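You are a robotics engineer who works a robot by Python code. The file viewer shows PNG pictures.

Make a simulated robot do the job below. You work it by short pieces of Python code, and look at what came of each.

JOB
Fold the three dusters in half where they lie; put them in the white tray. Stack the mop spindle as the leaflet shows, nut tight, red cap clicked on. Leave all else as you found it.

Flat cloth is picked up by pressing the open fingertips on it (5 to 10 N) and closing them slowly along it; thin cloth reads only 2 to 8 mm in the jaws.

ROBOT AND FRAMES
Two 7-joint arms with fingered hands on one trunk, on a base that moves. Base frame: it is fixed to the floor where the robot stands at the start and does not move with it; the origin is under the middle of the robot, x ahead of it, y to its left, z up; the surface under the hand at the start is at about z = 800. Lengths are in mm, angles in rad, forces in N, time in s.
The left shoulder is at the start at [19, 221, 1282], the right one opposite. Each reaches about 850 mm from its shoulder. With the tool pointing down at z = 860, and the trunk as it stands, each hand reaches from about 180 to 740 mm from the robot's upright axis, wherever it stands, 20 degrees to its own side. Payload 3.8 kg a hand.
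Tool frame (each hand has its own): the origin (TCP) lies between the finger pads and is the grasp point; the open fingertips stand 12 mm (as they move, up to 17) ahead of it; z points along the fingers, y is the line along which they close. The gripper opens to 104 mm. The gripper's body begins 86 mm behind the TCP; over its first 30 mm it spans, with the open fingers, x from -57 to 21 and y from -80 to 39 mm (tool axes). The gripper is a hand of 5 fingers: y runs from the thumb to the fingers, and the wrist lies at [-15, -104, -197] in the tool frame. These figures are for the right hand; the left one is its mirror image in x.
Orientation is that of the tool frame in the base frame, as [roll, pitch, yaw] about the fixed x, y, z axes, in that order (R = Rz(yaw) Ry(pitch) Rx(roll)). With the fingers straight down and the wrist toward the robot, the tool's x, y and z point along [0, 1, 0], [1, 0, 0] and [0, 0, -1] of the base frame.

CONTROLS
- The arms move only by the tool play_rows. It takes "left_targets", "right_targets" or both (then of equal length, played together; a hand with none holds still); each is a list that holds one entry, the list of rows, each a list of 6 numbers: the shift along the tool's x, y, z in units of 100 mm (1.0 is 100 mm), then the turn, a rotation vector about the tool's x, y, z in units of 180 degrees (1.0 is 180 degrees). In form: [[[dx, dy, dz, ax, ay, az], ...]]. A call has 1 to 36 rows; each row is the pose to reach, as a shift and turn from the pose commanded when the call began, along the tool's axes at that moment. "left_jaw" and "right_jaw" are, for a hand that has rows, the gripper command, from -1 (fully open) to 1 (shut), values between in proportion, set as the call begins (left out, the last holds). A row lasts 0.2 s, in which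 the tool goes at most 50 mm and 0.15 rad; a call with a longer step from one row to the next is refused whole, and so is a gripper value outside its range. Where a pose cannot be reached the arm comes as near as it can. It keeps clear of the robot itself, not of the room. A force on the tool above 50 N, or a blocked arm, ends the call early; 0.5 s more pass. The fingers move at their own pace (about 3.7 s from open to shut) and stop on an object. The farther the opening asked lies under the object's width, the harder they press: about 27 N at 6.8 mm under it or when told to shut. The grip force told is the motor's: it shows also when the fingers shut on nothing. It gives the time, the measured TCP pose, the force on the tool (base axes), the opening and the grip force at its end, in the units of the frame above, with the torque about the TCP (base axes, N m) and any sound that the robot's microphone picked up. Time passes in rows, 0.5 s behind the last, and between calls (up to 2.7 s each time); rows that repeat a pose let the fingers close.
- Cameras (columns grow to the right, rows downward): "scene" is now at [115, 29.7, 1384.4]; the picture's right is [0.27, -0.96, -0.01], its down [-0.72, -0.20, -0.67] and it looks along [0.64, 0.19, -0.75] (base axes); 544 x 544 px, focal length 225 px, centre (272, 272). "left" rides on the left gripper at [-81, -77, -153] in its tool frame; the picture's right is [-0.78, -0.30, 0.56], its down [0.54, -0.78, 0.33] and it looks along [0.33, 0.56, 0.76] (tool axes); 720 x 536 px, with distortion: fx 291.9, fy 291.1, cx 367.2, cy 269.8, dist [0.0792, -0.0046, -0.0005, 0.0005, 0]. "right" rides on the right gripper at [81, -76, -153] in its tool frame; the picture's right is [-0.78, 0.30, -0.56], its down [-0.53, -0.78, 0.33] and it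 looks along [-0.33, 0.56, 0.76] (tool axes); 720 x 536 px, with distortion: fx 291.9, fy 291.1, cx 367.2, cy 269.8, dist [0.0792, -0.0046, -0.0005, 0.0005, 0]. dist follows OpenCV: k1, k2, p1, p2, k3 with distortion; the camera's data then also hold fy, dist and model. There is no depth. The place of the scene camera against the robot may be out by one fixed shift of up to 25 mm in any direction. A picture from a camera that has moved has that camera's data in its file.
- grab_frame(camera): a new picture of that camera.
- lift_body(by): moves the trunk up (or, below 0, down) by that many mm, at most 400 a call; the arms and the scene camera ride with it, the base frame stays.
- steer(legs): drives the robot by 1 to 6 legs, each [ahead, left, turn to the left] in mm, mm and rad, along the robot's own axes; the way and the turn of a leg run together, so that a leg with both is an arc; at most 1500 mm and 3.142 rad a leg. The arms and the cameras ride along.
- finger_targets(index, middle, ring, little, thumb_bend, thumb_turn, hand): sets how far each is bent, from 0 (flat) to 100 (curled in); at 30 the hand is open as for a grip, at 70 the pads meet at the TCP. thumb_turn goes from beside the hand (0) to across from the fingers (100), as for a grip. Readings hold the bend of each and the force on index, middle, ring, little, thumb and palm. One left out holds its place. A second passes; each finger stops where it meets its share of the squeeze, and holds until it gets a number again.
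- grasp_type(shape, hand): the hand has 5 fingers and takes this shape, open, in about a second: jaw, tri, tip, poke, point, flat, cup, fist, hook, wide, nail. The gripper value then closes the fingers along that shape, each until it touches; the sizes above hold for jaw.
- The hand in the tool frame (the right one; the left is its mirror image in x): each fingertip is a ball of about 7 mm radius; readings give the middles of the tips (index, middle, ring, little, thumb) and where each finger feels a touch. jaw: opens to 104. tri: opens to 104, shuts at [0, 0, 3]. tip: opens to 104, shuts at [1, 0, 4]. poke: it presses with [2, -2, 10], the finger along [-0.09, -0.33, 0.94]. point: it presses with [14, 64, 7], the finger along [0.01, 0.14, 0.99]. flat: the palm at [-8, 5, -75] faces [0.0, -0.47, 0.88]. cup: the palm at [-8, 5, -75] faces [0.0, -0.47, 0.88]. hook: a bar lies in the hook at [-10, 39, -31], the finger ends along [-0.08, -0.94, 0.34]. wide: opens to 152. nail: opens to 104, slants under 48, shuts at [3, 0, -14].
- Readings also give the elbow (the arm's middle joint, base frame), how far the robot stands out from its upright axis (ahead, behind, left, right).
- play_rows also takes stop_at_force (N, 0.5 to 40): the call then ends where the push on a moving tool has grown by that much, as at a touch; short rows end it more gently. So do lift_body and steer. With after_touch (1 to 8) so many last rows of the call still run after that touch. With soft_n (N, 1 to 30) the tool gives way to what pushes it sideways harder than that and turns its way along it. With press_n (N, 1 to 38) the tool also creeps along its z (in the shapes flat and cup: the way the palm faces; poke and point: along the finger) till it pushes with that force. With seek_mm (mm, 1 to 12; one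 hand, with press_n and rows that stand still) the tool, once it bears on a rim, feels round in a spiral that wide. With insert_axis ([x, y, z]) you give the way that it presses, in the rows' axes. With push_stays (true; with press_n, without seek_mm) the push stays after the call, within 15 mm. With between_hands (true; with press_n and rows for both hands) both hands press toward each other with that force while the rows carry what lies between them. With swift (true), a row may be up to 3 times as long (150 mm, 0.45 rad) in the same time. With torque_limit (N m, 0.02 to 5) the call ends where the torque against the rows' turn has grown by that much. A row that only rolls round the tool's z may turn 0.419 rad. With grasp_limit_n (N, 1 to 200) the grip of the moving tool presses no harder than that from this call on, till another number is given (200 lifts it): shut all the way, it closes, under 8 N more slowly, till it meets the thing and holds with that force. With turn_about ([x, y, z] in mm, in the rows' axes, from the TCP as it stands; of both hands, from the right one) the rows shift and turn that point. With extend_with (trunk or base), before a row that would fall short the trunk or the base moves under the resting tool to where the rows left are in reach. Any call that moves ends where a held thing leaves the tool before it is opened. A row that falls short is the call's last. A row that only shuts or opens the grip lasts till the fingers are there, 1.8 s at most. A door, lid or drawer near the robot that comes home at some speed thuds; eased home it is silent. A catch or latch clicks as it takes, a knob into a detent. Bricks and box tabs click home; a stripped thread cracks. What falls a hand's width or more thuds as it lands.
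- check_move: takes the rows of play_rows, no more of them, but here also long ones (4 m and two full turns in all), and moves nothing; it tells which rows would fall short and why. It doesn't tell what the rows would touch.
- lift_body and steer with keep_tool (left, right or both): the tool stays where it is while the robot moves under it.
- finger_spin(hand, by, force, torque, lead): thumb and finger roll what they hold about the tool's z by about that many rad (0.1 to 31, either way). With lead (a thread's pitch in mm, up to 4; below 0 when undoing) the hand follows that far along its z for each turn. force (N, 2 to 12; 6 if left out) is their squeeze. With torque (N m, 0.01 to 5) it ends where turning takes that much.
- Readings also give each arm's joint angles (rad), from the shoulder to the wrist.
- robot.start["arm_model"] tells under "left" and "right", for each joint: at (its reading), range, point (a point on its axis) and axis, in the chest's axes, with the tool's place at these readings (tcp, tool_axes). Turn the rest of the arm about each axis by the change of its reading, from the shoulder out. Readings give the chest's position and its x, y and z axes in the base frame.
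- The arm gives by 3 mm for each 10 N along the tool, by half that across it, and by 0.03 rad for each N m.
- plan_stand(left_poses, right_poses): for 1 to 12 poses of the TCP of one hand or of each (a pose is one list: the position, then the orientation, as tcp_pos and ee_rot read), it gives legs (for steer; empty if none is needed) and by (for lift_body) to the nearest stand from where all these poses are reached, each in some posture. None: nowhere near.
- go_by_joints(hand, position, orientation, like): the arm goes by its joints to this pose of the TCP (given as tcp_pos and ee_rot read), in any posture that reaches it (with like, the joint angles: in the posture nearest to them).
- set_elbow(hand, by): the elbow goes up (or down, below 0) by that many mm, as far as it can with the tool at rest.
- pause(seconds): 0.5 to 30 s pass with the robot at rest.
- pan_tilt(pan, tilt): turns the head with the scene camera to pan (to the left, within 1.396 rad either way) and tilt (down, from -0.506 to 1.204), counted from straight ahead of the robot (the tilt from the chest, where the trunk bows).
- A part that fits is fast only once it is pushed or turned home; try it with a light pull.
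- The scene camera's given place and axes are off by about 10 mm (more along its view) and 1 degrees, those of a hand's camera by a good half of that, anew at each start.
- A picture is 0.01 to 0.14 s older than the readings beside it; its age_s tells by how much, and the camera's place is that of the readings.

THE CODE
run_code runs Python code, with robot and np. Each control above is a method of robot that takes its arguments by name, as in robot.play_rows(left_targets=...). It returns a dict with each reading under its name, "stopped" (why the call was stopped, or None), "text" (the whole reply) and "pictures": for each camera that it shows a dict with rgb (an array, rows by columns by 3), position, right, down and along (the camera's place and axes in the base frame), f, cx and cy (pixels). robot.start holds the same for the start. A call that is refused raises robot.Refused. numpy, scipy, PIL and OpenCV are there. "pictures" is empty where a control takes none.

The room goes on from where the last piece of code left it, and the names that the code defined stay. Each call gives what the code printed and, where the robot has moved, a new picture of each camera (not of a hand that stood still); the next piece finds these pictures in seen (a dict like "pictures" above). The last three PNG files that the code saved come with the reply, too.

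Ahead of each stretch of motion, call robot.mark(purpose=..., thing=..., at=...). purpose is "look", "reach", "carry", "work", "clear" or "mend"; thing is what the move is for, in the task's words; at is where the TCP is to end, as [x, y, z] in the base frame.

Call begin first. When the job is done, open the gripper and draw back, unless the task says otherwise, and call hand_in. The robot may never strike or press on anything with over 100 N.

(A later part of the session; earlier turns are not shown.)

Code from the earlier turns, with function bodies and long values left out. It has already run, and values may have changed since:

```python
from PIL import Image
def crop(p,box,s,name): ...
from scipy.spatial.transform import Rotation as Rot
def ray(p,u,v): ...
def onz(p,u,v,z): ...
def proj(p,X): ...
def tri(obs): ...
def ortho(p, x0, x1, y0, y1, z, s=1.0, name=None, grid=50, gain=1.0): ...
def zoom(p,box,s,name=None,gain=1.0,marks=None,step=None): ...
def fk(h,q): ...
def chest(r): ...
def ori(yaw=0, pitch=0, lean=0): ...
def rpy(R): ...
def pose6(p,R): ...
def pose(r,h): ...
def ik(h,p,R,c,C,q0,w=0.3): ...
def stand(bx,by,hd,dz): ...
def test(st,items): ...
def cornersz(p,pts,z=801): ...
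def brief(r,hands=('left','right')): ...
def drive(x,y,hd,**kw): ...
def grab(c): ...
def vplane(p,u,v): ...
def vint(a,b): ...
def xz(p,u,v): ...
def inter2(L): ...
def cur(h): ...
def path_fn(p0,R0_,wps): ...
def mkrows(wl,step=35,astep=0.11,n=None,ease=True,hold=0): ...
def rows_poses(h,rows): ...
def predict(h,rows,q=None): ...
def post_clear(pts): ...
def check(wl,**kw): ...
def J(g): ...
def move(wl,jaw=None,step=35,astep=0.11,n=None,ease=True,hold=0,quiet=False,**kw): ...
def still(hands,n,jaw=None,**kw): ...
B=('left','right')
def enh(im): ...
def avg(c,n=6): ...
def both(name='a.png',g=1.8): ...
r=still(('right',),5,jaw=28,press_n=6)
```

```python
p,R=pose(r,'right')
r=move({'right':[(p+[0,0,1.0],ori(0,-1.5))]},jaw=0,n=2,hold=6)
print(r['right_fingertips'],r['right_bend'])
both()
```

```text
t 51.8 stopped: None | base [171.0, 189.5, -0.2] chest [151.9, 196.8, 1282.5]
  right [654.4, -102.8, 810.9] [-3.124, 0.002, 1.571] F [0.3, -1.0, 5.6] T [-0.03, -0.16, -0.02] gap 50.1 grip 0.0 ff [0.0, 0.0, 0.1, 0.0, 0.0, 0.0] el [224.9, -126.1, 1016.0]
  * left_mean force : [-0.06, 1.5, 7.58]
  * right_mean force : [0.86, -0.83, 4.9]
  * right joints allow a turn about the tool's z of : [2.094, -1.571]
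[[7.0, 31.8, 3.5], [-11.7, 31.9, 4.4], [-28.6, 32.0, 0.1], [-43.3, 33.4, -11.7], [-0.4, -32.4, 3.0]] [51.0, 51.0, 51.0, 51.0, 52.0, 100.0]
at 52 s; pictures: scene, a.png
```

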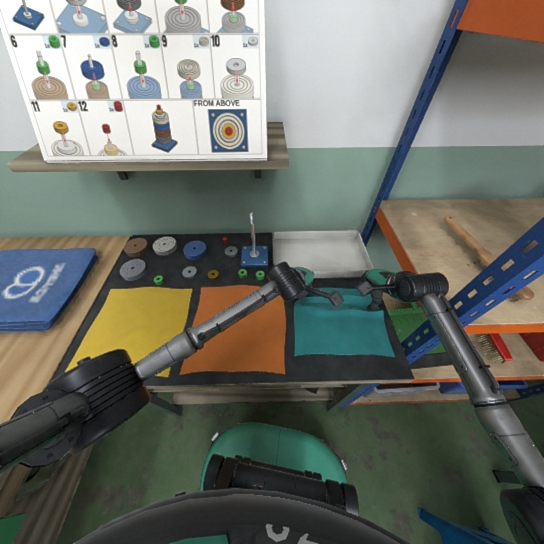

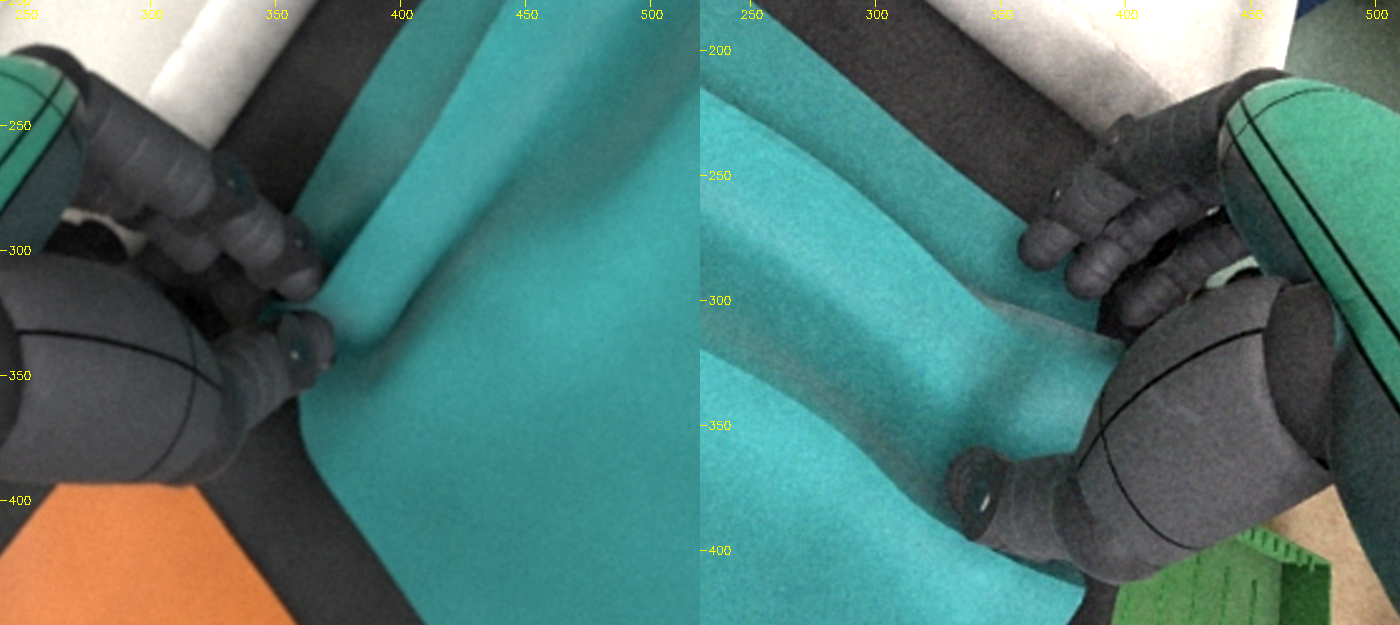

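```python
r=still(('right',),2,jaw=57)
print(r['right_fingertips'],r['right_bend'])
r=still(('right',),10,jaw=0,press_n=6)
print(r['right_fingertips'],r['right_bend'])
both()
```

```text
t 53.5 stopped: None | base [171.0, 189.5, -0.2] chest [152.2, 196.7, 1282.4]
  right [655.6, -102.8, 811.8] [-3.129, 0.003, 1.571] F [0.2, -0.2, 0.2] T [0.04, -0.01, 0.0] gap 58.0 grip 0.0 ff [0.0, 0.0, 0.1, 0.1, 0.1, 0.0] el [225.0, -125.9, 1015.1]
  * left_mean force : [-0.52, 1.72, 7.88]
  * right_mean force : [-0.05, -0.1, 0.36]
  * right joints allow a turn about the tool's z of : [2.094, -1.571]
[[5.9, 36.1, 3.6], [-11.3, 35.4, 3.8], [-28.0, 36.1, 0.1], [-42.5, 38.2, -12.4], [-0.8, -36.6, 2.6]] [48.0, 48.0, 48.0, 48.0, 47.0, 100.0]
t 57.9 stopped: None | base [171.0, 189.5, -0.2] chest [151.5, 197.3, 1282.3]
  right [655.7, -101.7, 810.7] [-3.124, 0.002, 1.573] F [-1.4, 0.9, 6.7] T [0.1, -0.08, 0.09] gap 8.1 grip 27.2 ff [0.0, 0.0, 0.0, 0.0, 0.1, 0.0] el [227.2, -126.1, 1015.9]
  * left_mean force : [0.52, 1.01, 6.95]
  * right_mean force : [-0.44, 0.73, 5.91]
  * right joints allow a turn about the tool's z of : [2.094, -1.571]
[[5.9, 20.8, 2.9], [-12.1, 7.2, 3.7], [-28.3, 10.7, -0.4], [-43.7, 13.4, -11.7], [2.5, 8.5, -2.7]] [59.0, 70.0, 67.0, 67.0, 79.0, 100.0]
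at 58 s; pictures: scene, right, a.png
```

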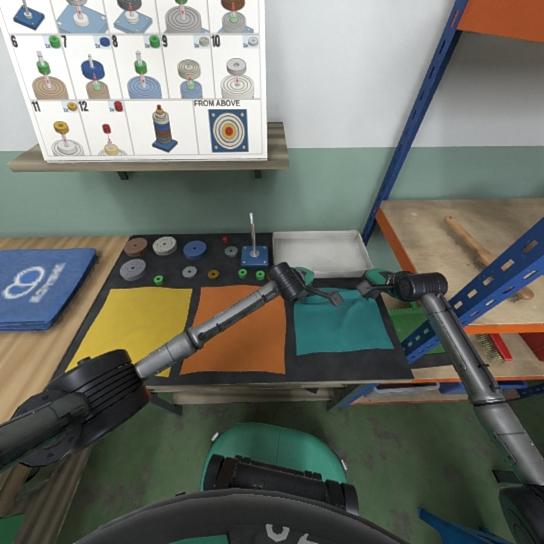

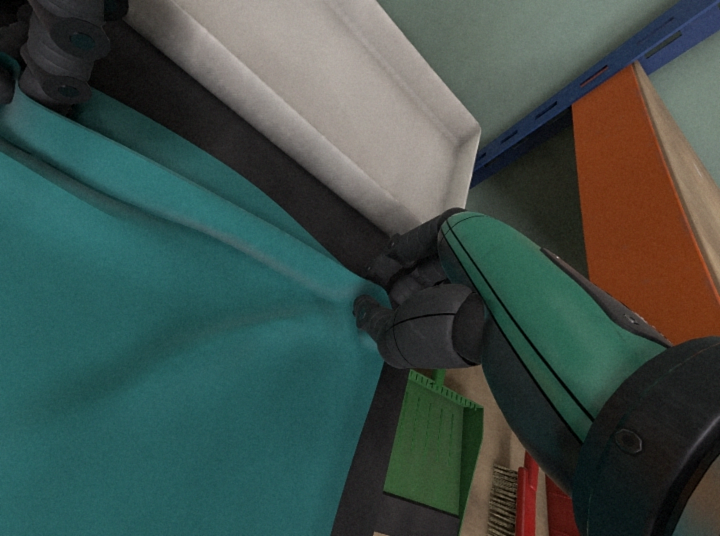

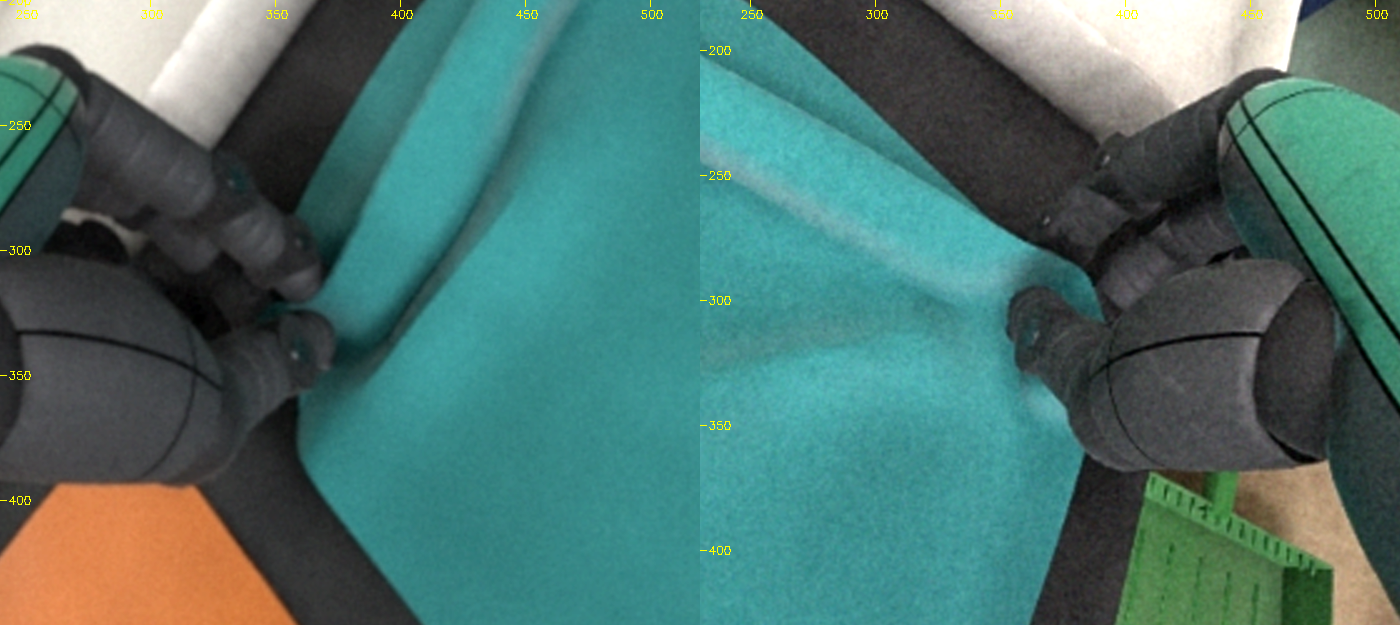

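```python
robot.mark(purpose='work',thing='teal duster',at=[490,-98,825])
r=move({'left':[([660,85,835],ori(-26)),([635,87,880],ori(-26,5))],'right':[([651,-102,832],ori(0)),([625,-101,877],ori(0,5))]},step=14)
both()
ortho(grab('scene'),420,780,-200,200,800,2.5,'b.png',gain=1.4)
```

```text
t 59.6 stopped: None | base [171.0, 189.5, -0.2] chest [152.5, 196.4, 1282.1]
  left [635.8, 87.2, 876.3] [3.063, -0.003, 1.116] F [0.1, -0.9, -0.4] T [-0.03, -0.03, -0.01] gap 1.6 grip 26.8 ff [0.0, 0.0, 0.0, 0.0, 0.1, 0.0] el [369.2, 433.8, 1021.0]
  right [624.8, -102.1, 874.0] [3.062, 0.0, 1.571] F [0.0, 0.6, -0.4] T [0.07, 0.0, 0.05] gap 7.5 grip 27.0 ff [0.0, 0.0, 0.0, 0.0, 0.0, 0.1] el [181.0, -140.8, 1011.9]
  * left joints allow a turn about the tool's z of : [2.618, -1.047]
  * right joints allow a turn about the tool's z of : [1.571, -3.142]
at 60 s; pictures: scene, right, left, a.png, b.png
```

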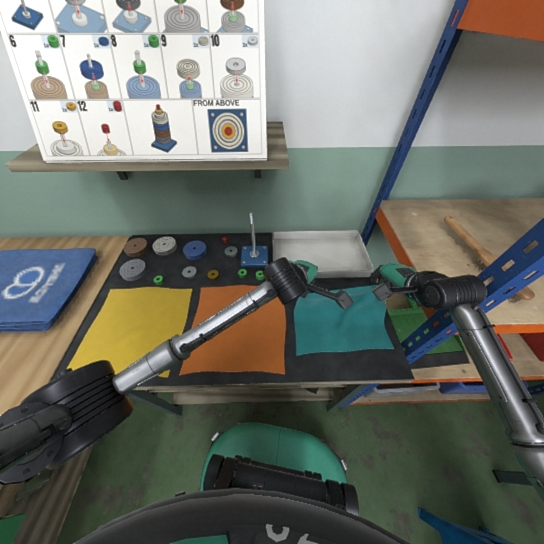

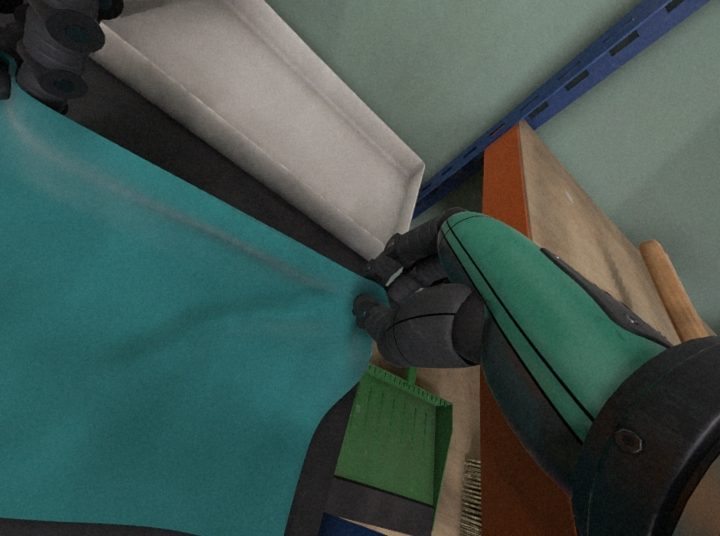

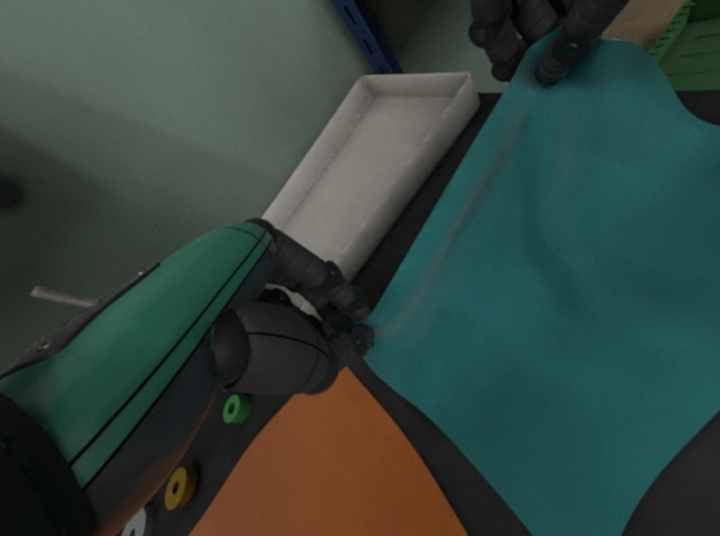

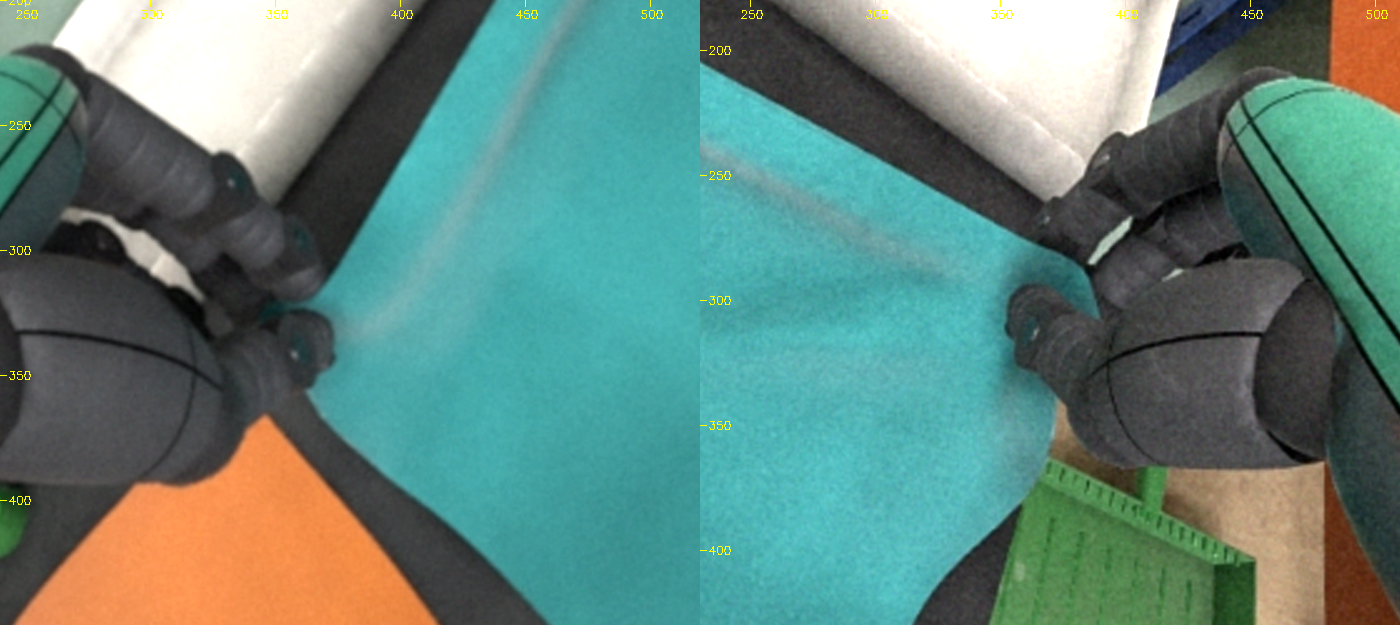

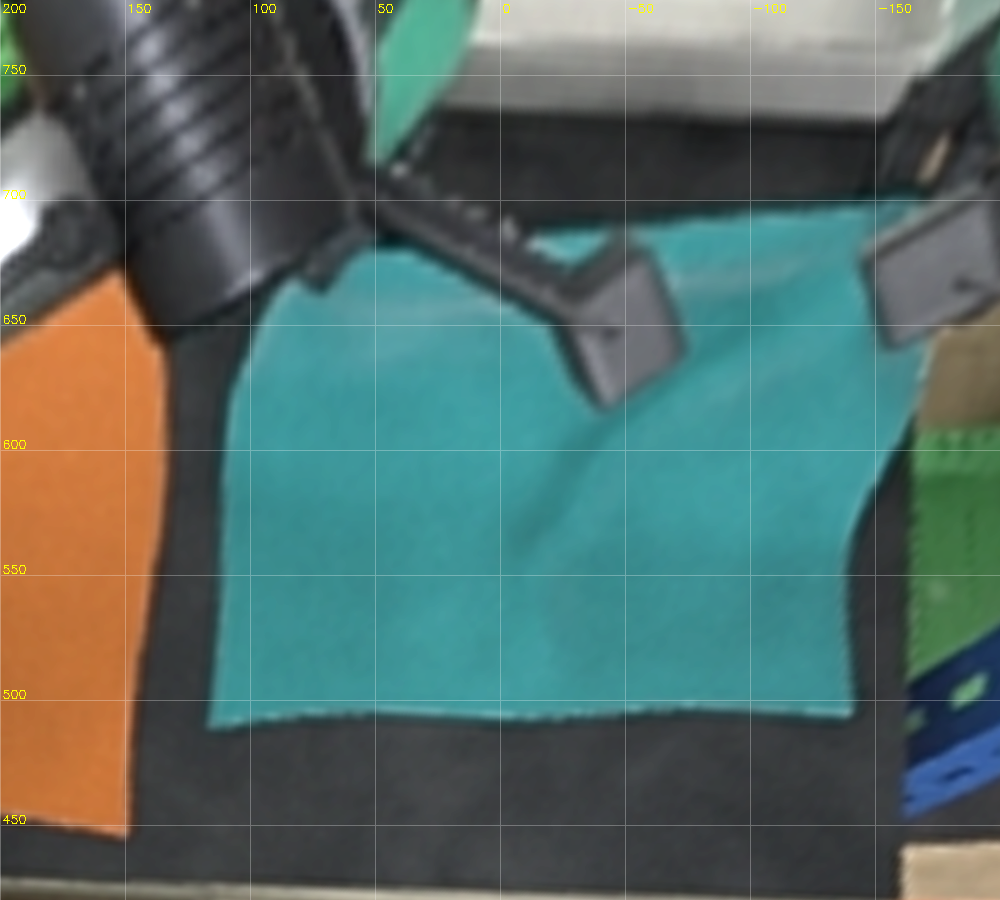

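```python
robot.mark(purpose='mend',thing='teal duster',at=[655,-102,822])
r=move({'left':[([660,86,850],ori(-26)),([660,86,822],ori(-26))],'right':[([648,-102,847],ori(0)),([645,-102,819],ori(0))]},step=16,quiet=True)
r=move({'left':[([660,86,824],ori(-26)),([659,86,830],ori(-26)),([650,87,862],ori(-26))],'right':[([645,-102,821],ori(0)),([644,-102,827],ori(0)),([638,-102,860],ori(0))]},jaw=80,n=13)
both()
ortho(grab('scene'),420,780,-200,200,800,2.5,'b.png',gain=1.4)
```

```text
t 64.2 stopped: None | base [171.0, 189.5, -0.2] chest [153.0, 196.3, 1282.2]
  left [650.0, 88.4, 861.4] [3.14, 0.0, 1.117] F [-0.2, 0.0, -0.1] T [0.01, -0.03, 0.0] gap 81.2 grip 0.1 ff [0.0, 0.0, 0.0, 0.0, 0.0, 0.0] el [384.1, 423.2, 1027.9]
  right [638.3, -101.9, 859.1] [-3.138, 0.004, 1.572] F [0.0, -0.1, 0.1] T [0.02, 0.0, 0.0] gap 79.2 grip 0.1 ff [0.0, 0.0, 0.0, 0.0, 0.1, 0.0] el [208.1, -136.9, 1015.9]
  * left joints allow a turn about the tool's z of : [2.094, -1.222]
  * right joints allow a turn about the tool's z of : [2.618, -2.094]
at 64 s; pictures: scene, right, left, a.png, b.png
```

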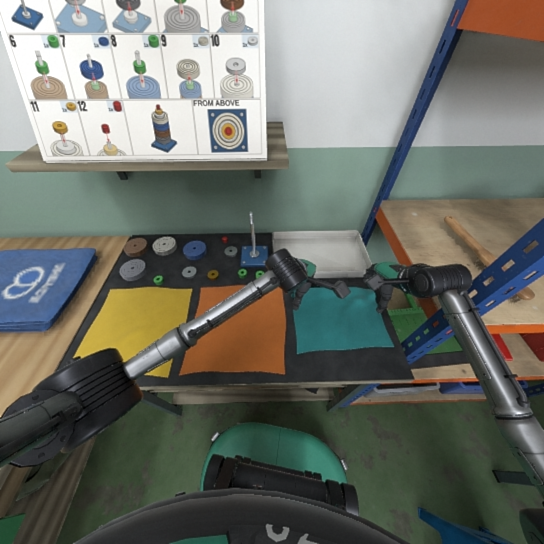

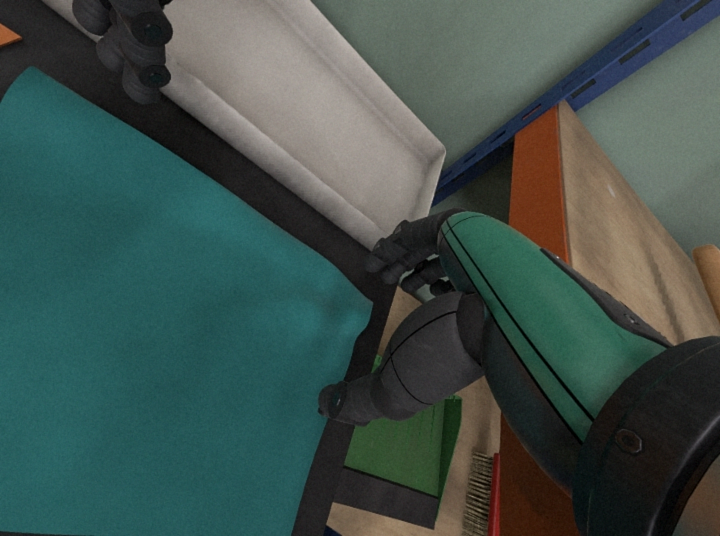

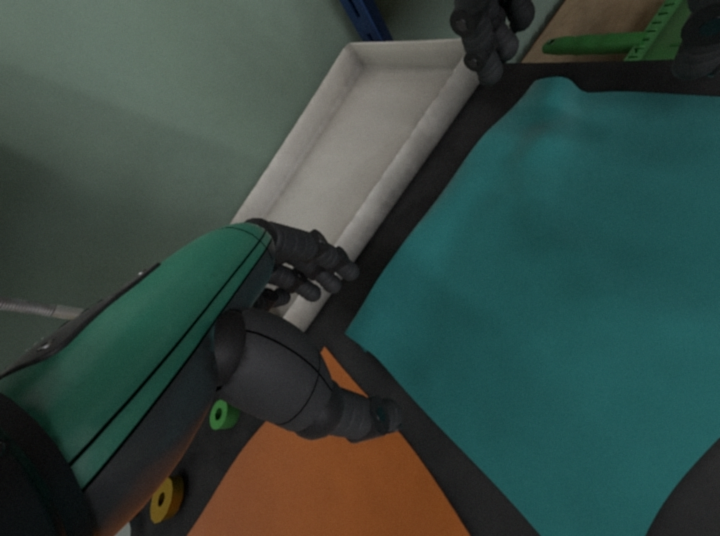

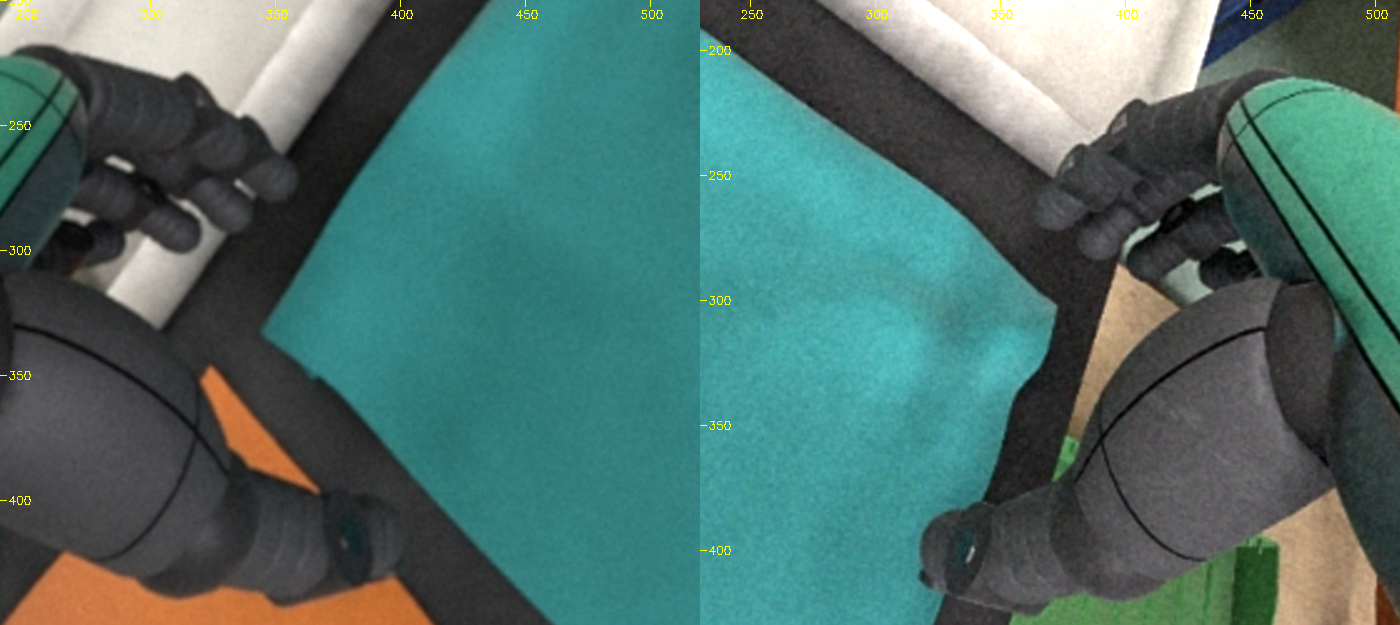

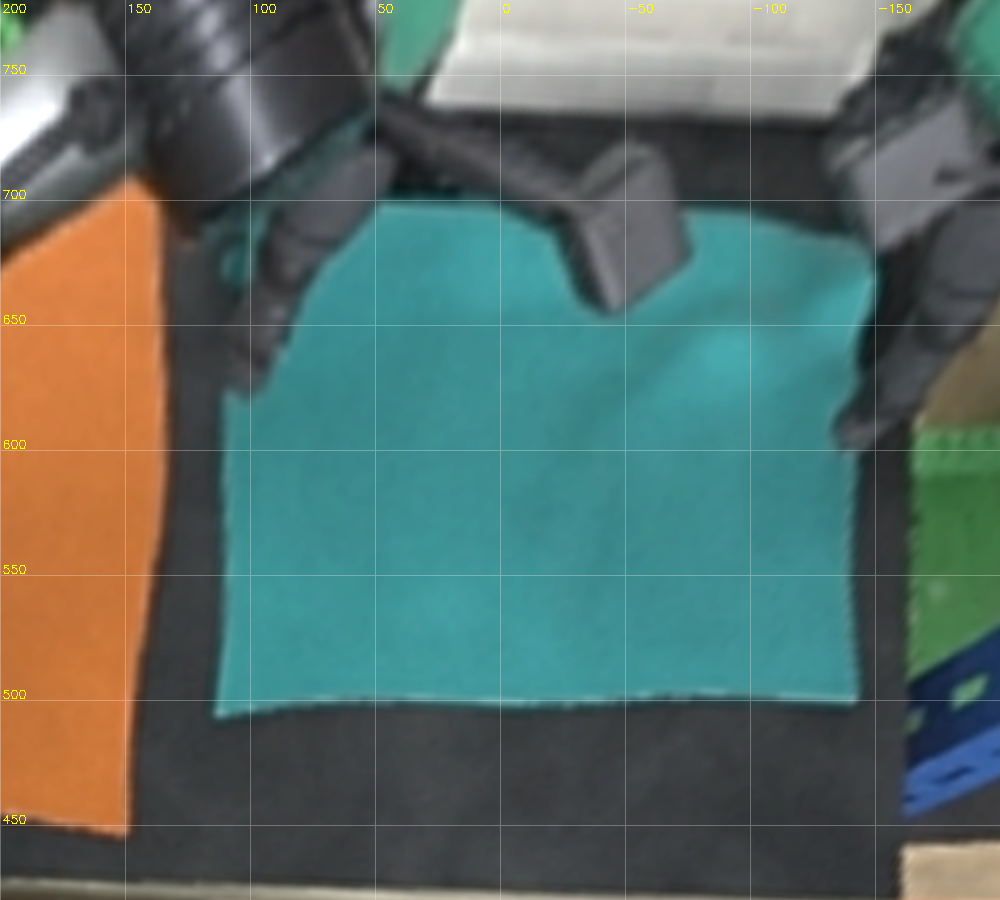

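```python
pl=avg('left',3);pr=avg('right',3)
a=ortho(pl,480,760,-170,170,803,2,gain=2.0);b=ortho(pr,480,760,-170,170,799,2,gain=2.0)
Image.fromarray(np.hstack([a,b])).save('a.png')
a=zoom(pl,(330,280,430,400),6,None,2.2);b=zoom(pr,(290,260,400,380),6,None,2.2);c_=zoom(pl,(490,50,610,170),6,None,2.2)
Image.fromarray(np.hstack([a,b,c_])).save('b.png')
```

```text
at 64 s; pictures: a.png, b.png
```

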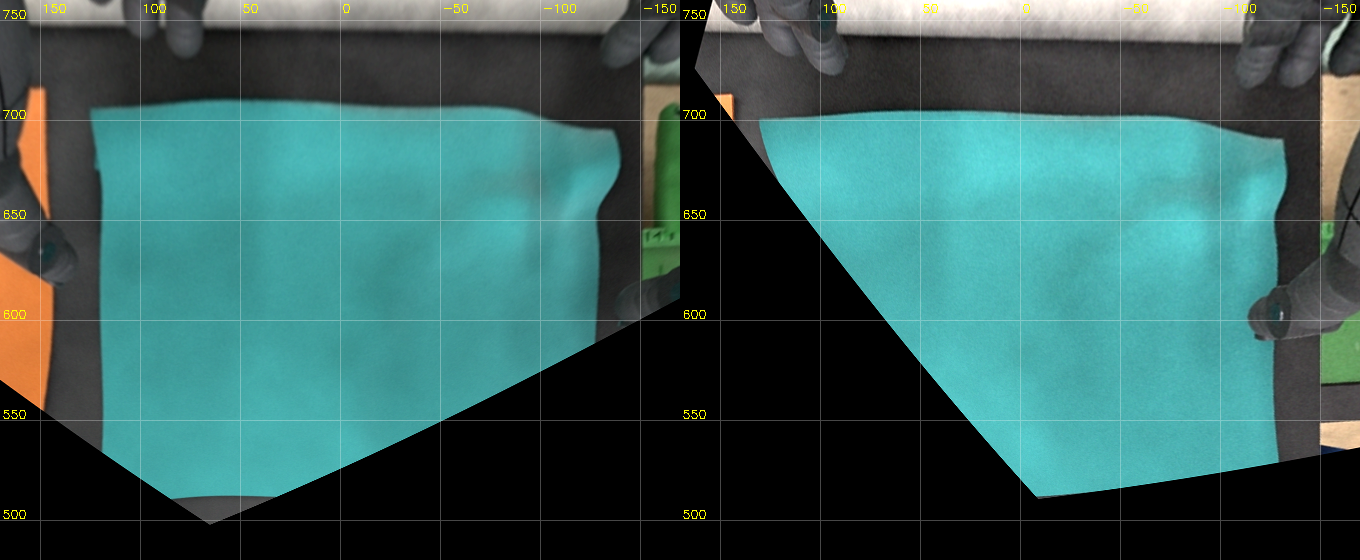

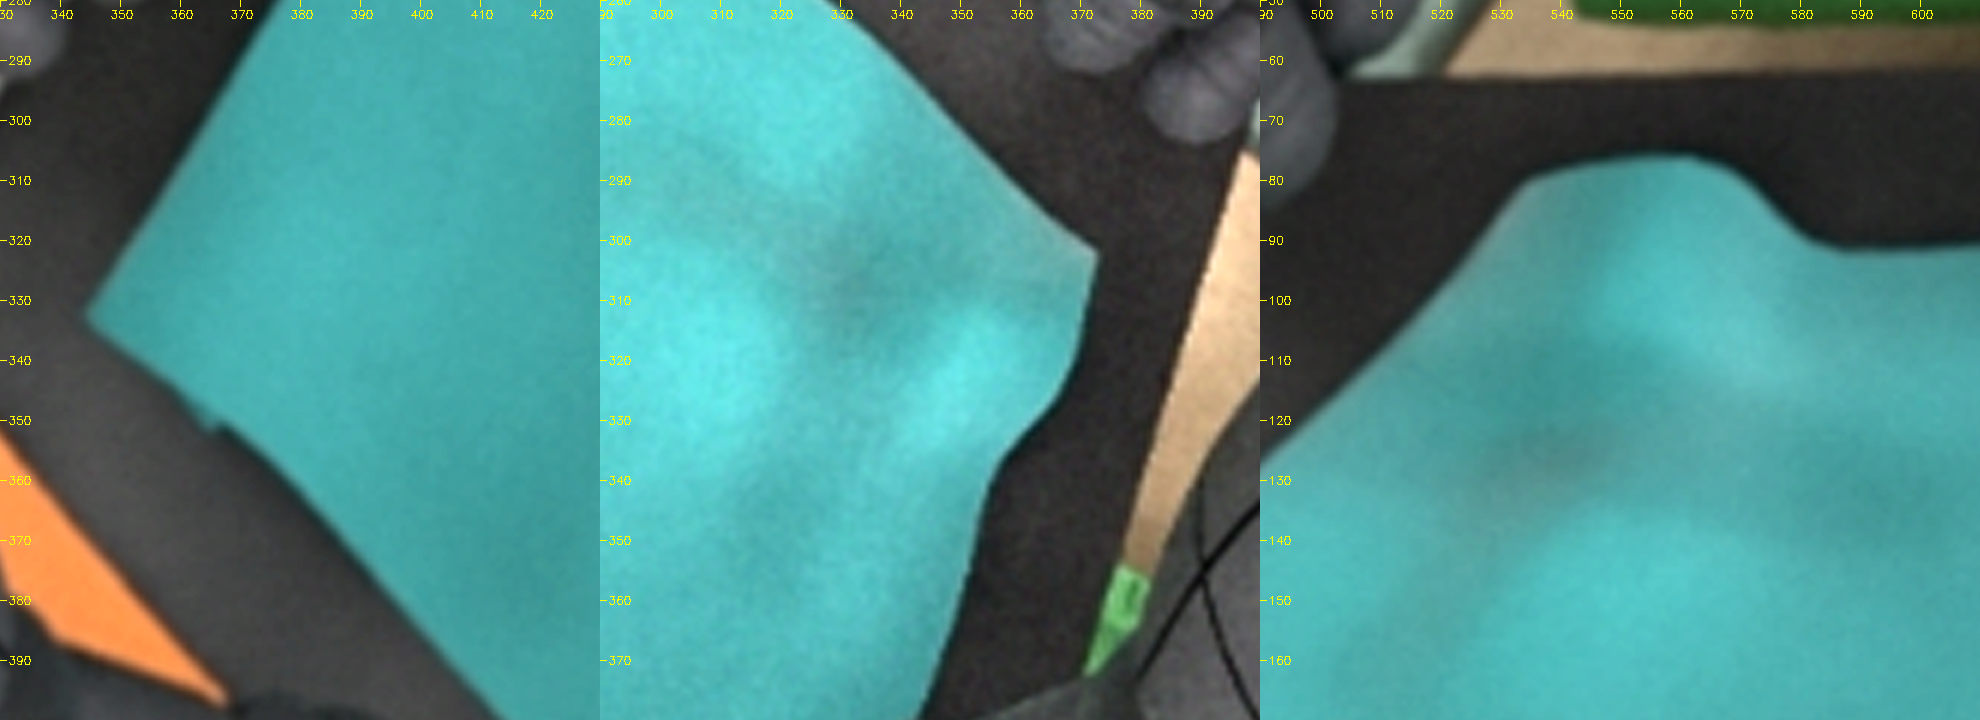

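```python
robot.mark(purpose='reach',thing='teal duster',at=[635,-100,811])
r=move({'left':[([634,88,819],ori(-24))],'right':[([633,-100,816],ori(0))]},step=14,quiet=True)
r=still(B,5,press_n=7)
both()
```

```text
t 66.9 stopped: None | base [171.0, 189.5, -0.2] chest [151.8, 197.1, 1282.2]
  left [633.8, 86.7, 814.8] [3.13, 0.002, 1.152] F [0.2, 1.0, 5.9] T [-0.08, -0.26, 0.05] gap 80.5 grip 0.1 ff [0.0, 0.1, 0.0, 0.0, 0.1, 0.0] el [364.2, 419.9, 1017.9]
  right [633.6, -99.4, 810.5] [3.133, 0.002, 1.566] F [-0.9, -0.8, 6.5] T [-0.05, -0.19, -0.02] gap 78.7 grip 0.1 ff [0.0, 0.0, 0.0, 0.0, 0.1, 0.0] el [199.0, -128.9, 1010.0]
  * left_mean force : [-0.03, 0.94, 4.26]
  * right_mean force : [-0.11, -0.46, 3.59]
  * left joints allow a turn about the tool's z of : [2.094, -0.873]
  * right joints allow a turn about the tool's z of : [2.443, -1.745]
at 67 s; pictures: scene, right, left, a.png
```

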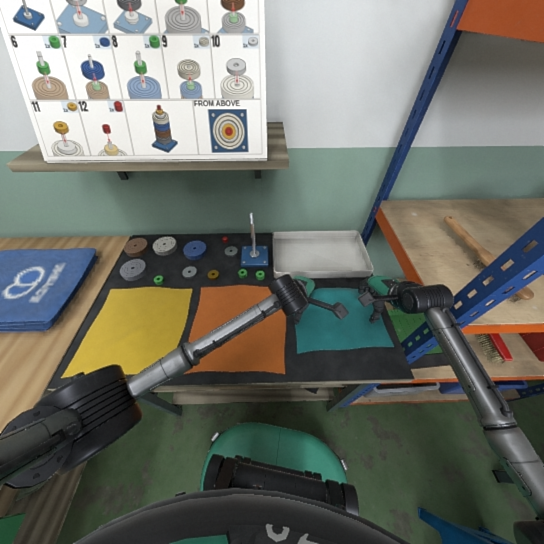

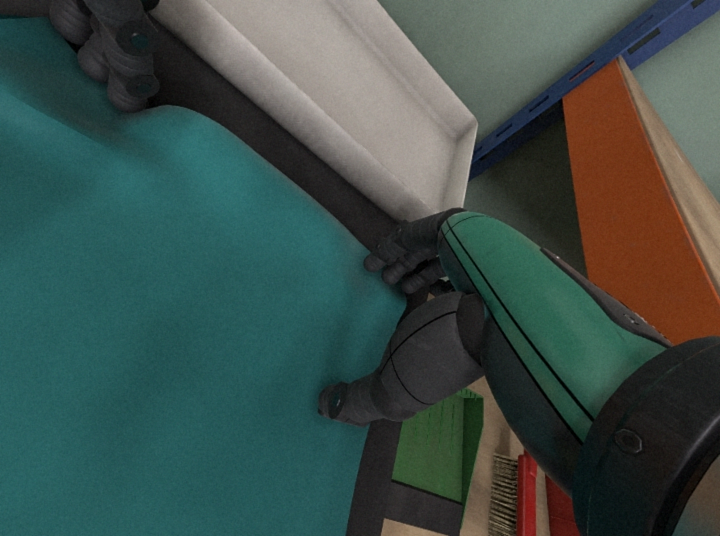

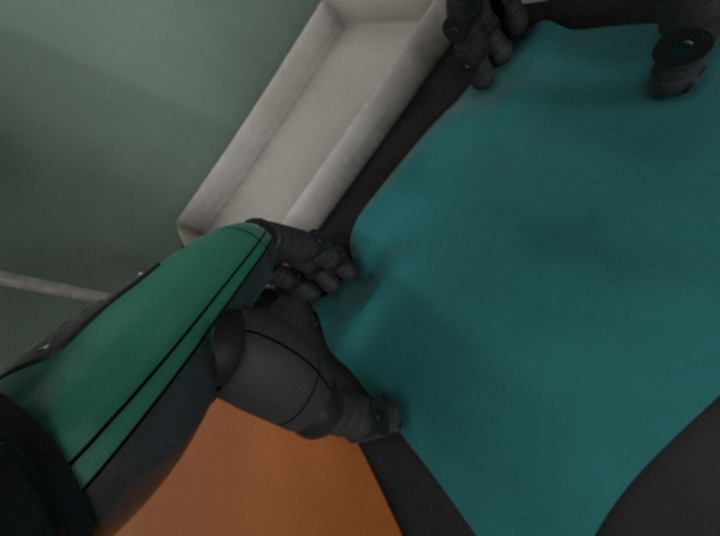

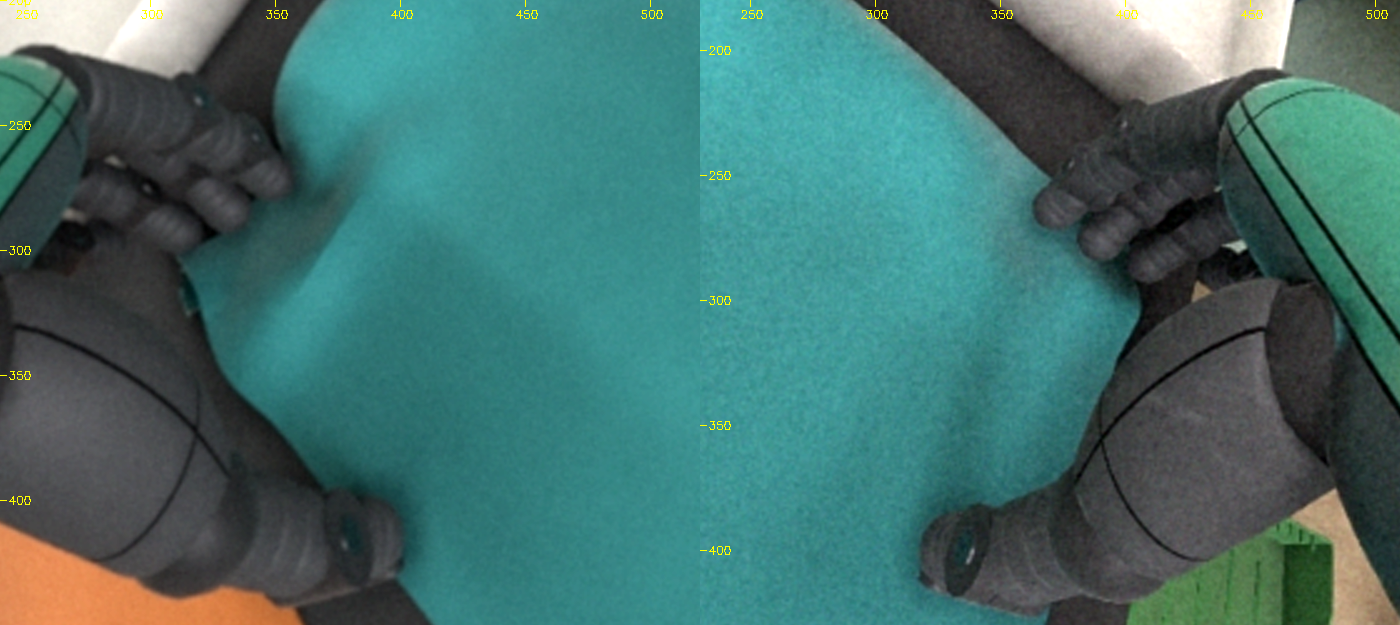

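```python
def pinch(hands,dp,press=8,n=14,jaw=0):
    a={}
    for h in hands:
        d=-np.radians(dp[h])/np.pi   # +pitch = thumb down = turn about -x of the tool
        a[h+'_targets']=[[[0,0,0,d,0,0]]*n];a[h+'_jaw']=J(jaw)
    r=brief(robot.play_rows(**a,press_n=press),hands)
    for h in hands: print(h,r[h+'_fingertips'])
    return r
print(Rot.from_matrix(ori(0).T@ori(0,5)).as_rotvec())
r=pinch(B,{'left':1.2,'right':0.6})
both()
```

```text
[-0.09  0.    0.  ]
t 70.2 stopped: None | base [171.0, 189.5, -0.2] chest [152.7, 196.5, 1282.4]
  left [635.2, 86.1, 814.7] [3.115, 0.007, 1.152] F [3.9, -3.0, 6.4] T [-0.1, -0.18, -0.01] gap 48.0 grip 27.1 ff [0.0, 0.0, 0.0, 0.0, 0.0, 0.0] el [363.1, 420.9, 1016.9]
  right [634.2, -98.9, 809.4] [3.126, 0.0, 1.567] F [-0.6, 0.3, 9.5] T [0.05, -0.03, 0.01] gap 24.4 grip 27.5 ff [0.0, 0.1, 0.0, 0.0, 0.1, 0.0] el [197.8, -128.0, 1009.8]
  * left_mean force : [0.96, -0.36, 8.12]
  * right_mean force : [2.05, 0.18, 7.93]
  * left joints allow a turn about the tool's z of : [2.094, -0.873]
  * right joints allow a turn about the tool's z of : [2.443, -1.92]
left [[-5.7, 34.0, 4.2], [11.0, 36.1, 4.0], [27.7, 22.0, 0.8], [43.0, 42.5, -12.4], [0.4, -21.0, 0.9]]
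right [[5.6, 8.1, 1.1], [-11.0, 16.6, 0.5], [-27.6, 16.0, 0.2], [-43.1, 17.7, -11.6], [2.2, -7.7, -2.4]]
at 70 s; pictures: scene, right, left, a.png
```

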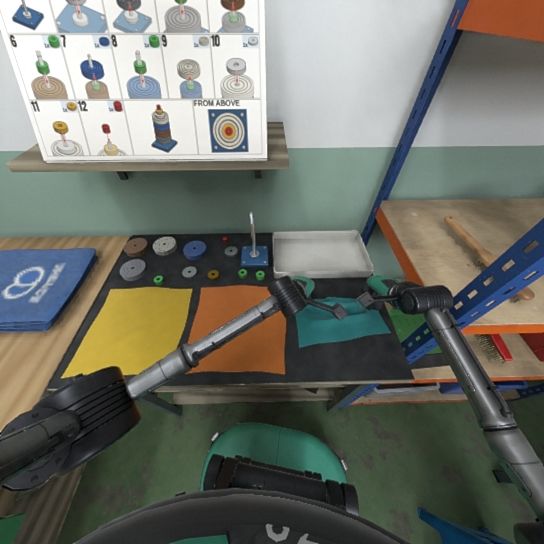

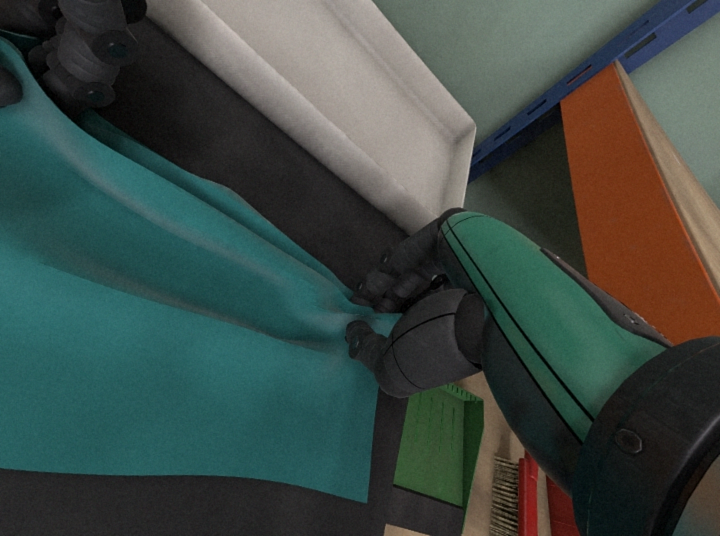

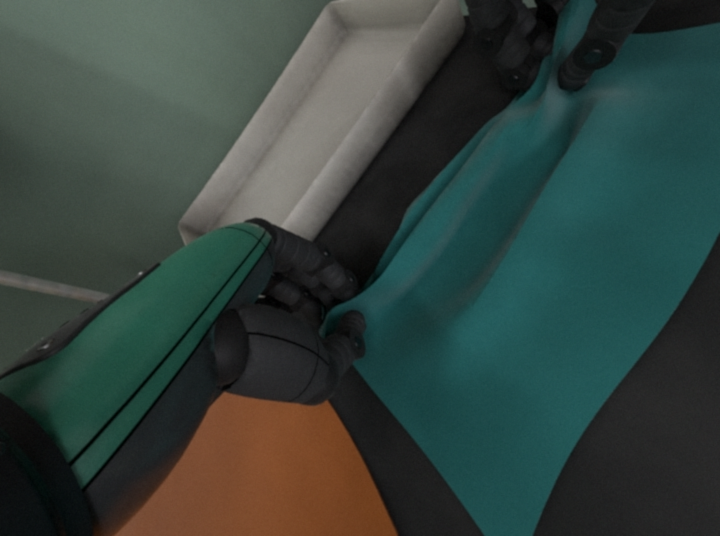

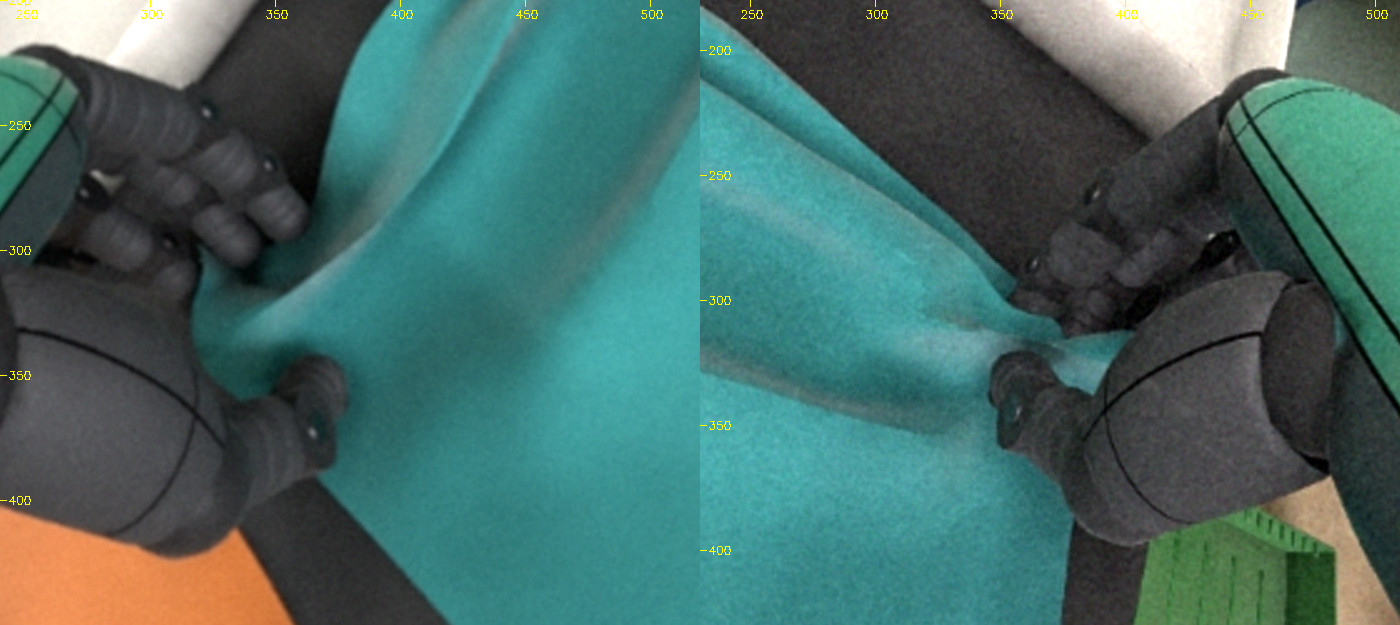

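```python
r=brief(robot.pause(seconds=0.5))
print(r['left_fingertips'],r['right_fingertips'])
both()
```

```text
t 71.8 stopped: None | base [171.0, 189.5, -0.2] chest [152.2, 197.0, 1282.4]
  left [635.3, 86.2, 815.2] [3.108, 0.007, 1.153] F [2.6, -1.7, 7.1] T [-0.08, -0.14, 0.0] gap 16.6 grip 26.9 ff [0.0, 0.0, 0.0, 0.0, 0.1, 0.0] el [362.1, 421.8, 1016.8]
  right [635.8, -98.4, 811.7] [3.119, 0.0, 1.569] F [3.5, 1.5, 10.0] T [0.0, -0.09, 0.06] gap 0.7 grip 26.6 ff [0.1, 0.0, 0.0, 0.1, 0.0, 0.1] el [197.8, -128.0, 1009.8]
  * left_mean force : [2.81, -1.6, 7.12]
  * right_mean force : [3.34, 1.46, 10.29]
[[-4.5, 18.1, 4.1], [11.5, 15.1, 2.7], [29.0, 12.8, -0.7], [42.7, 40.5, -11.5], [-3.1, 4.4, -3.0]] [[7.2, 3.1, 4.1], [-11.0, 4.8, 3.1], [-27.8, 0.4, 1.3], [-42.4, 1.0, -12.0], [0.6, -9.8, 1.3]]
at 72 s; pictures: scene, right, left, a.png
```

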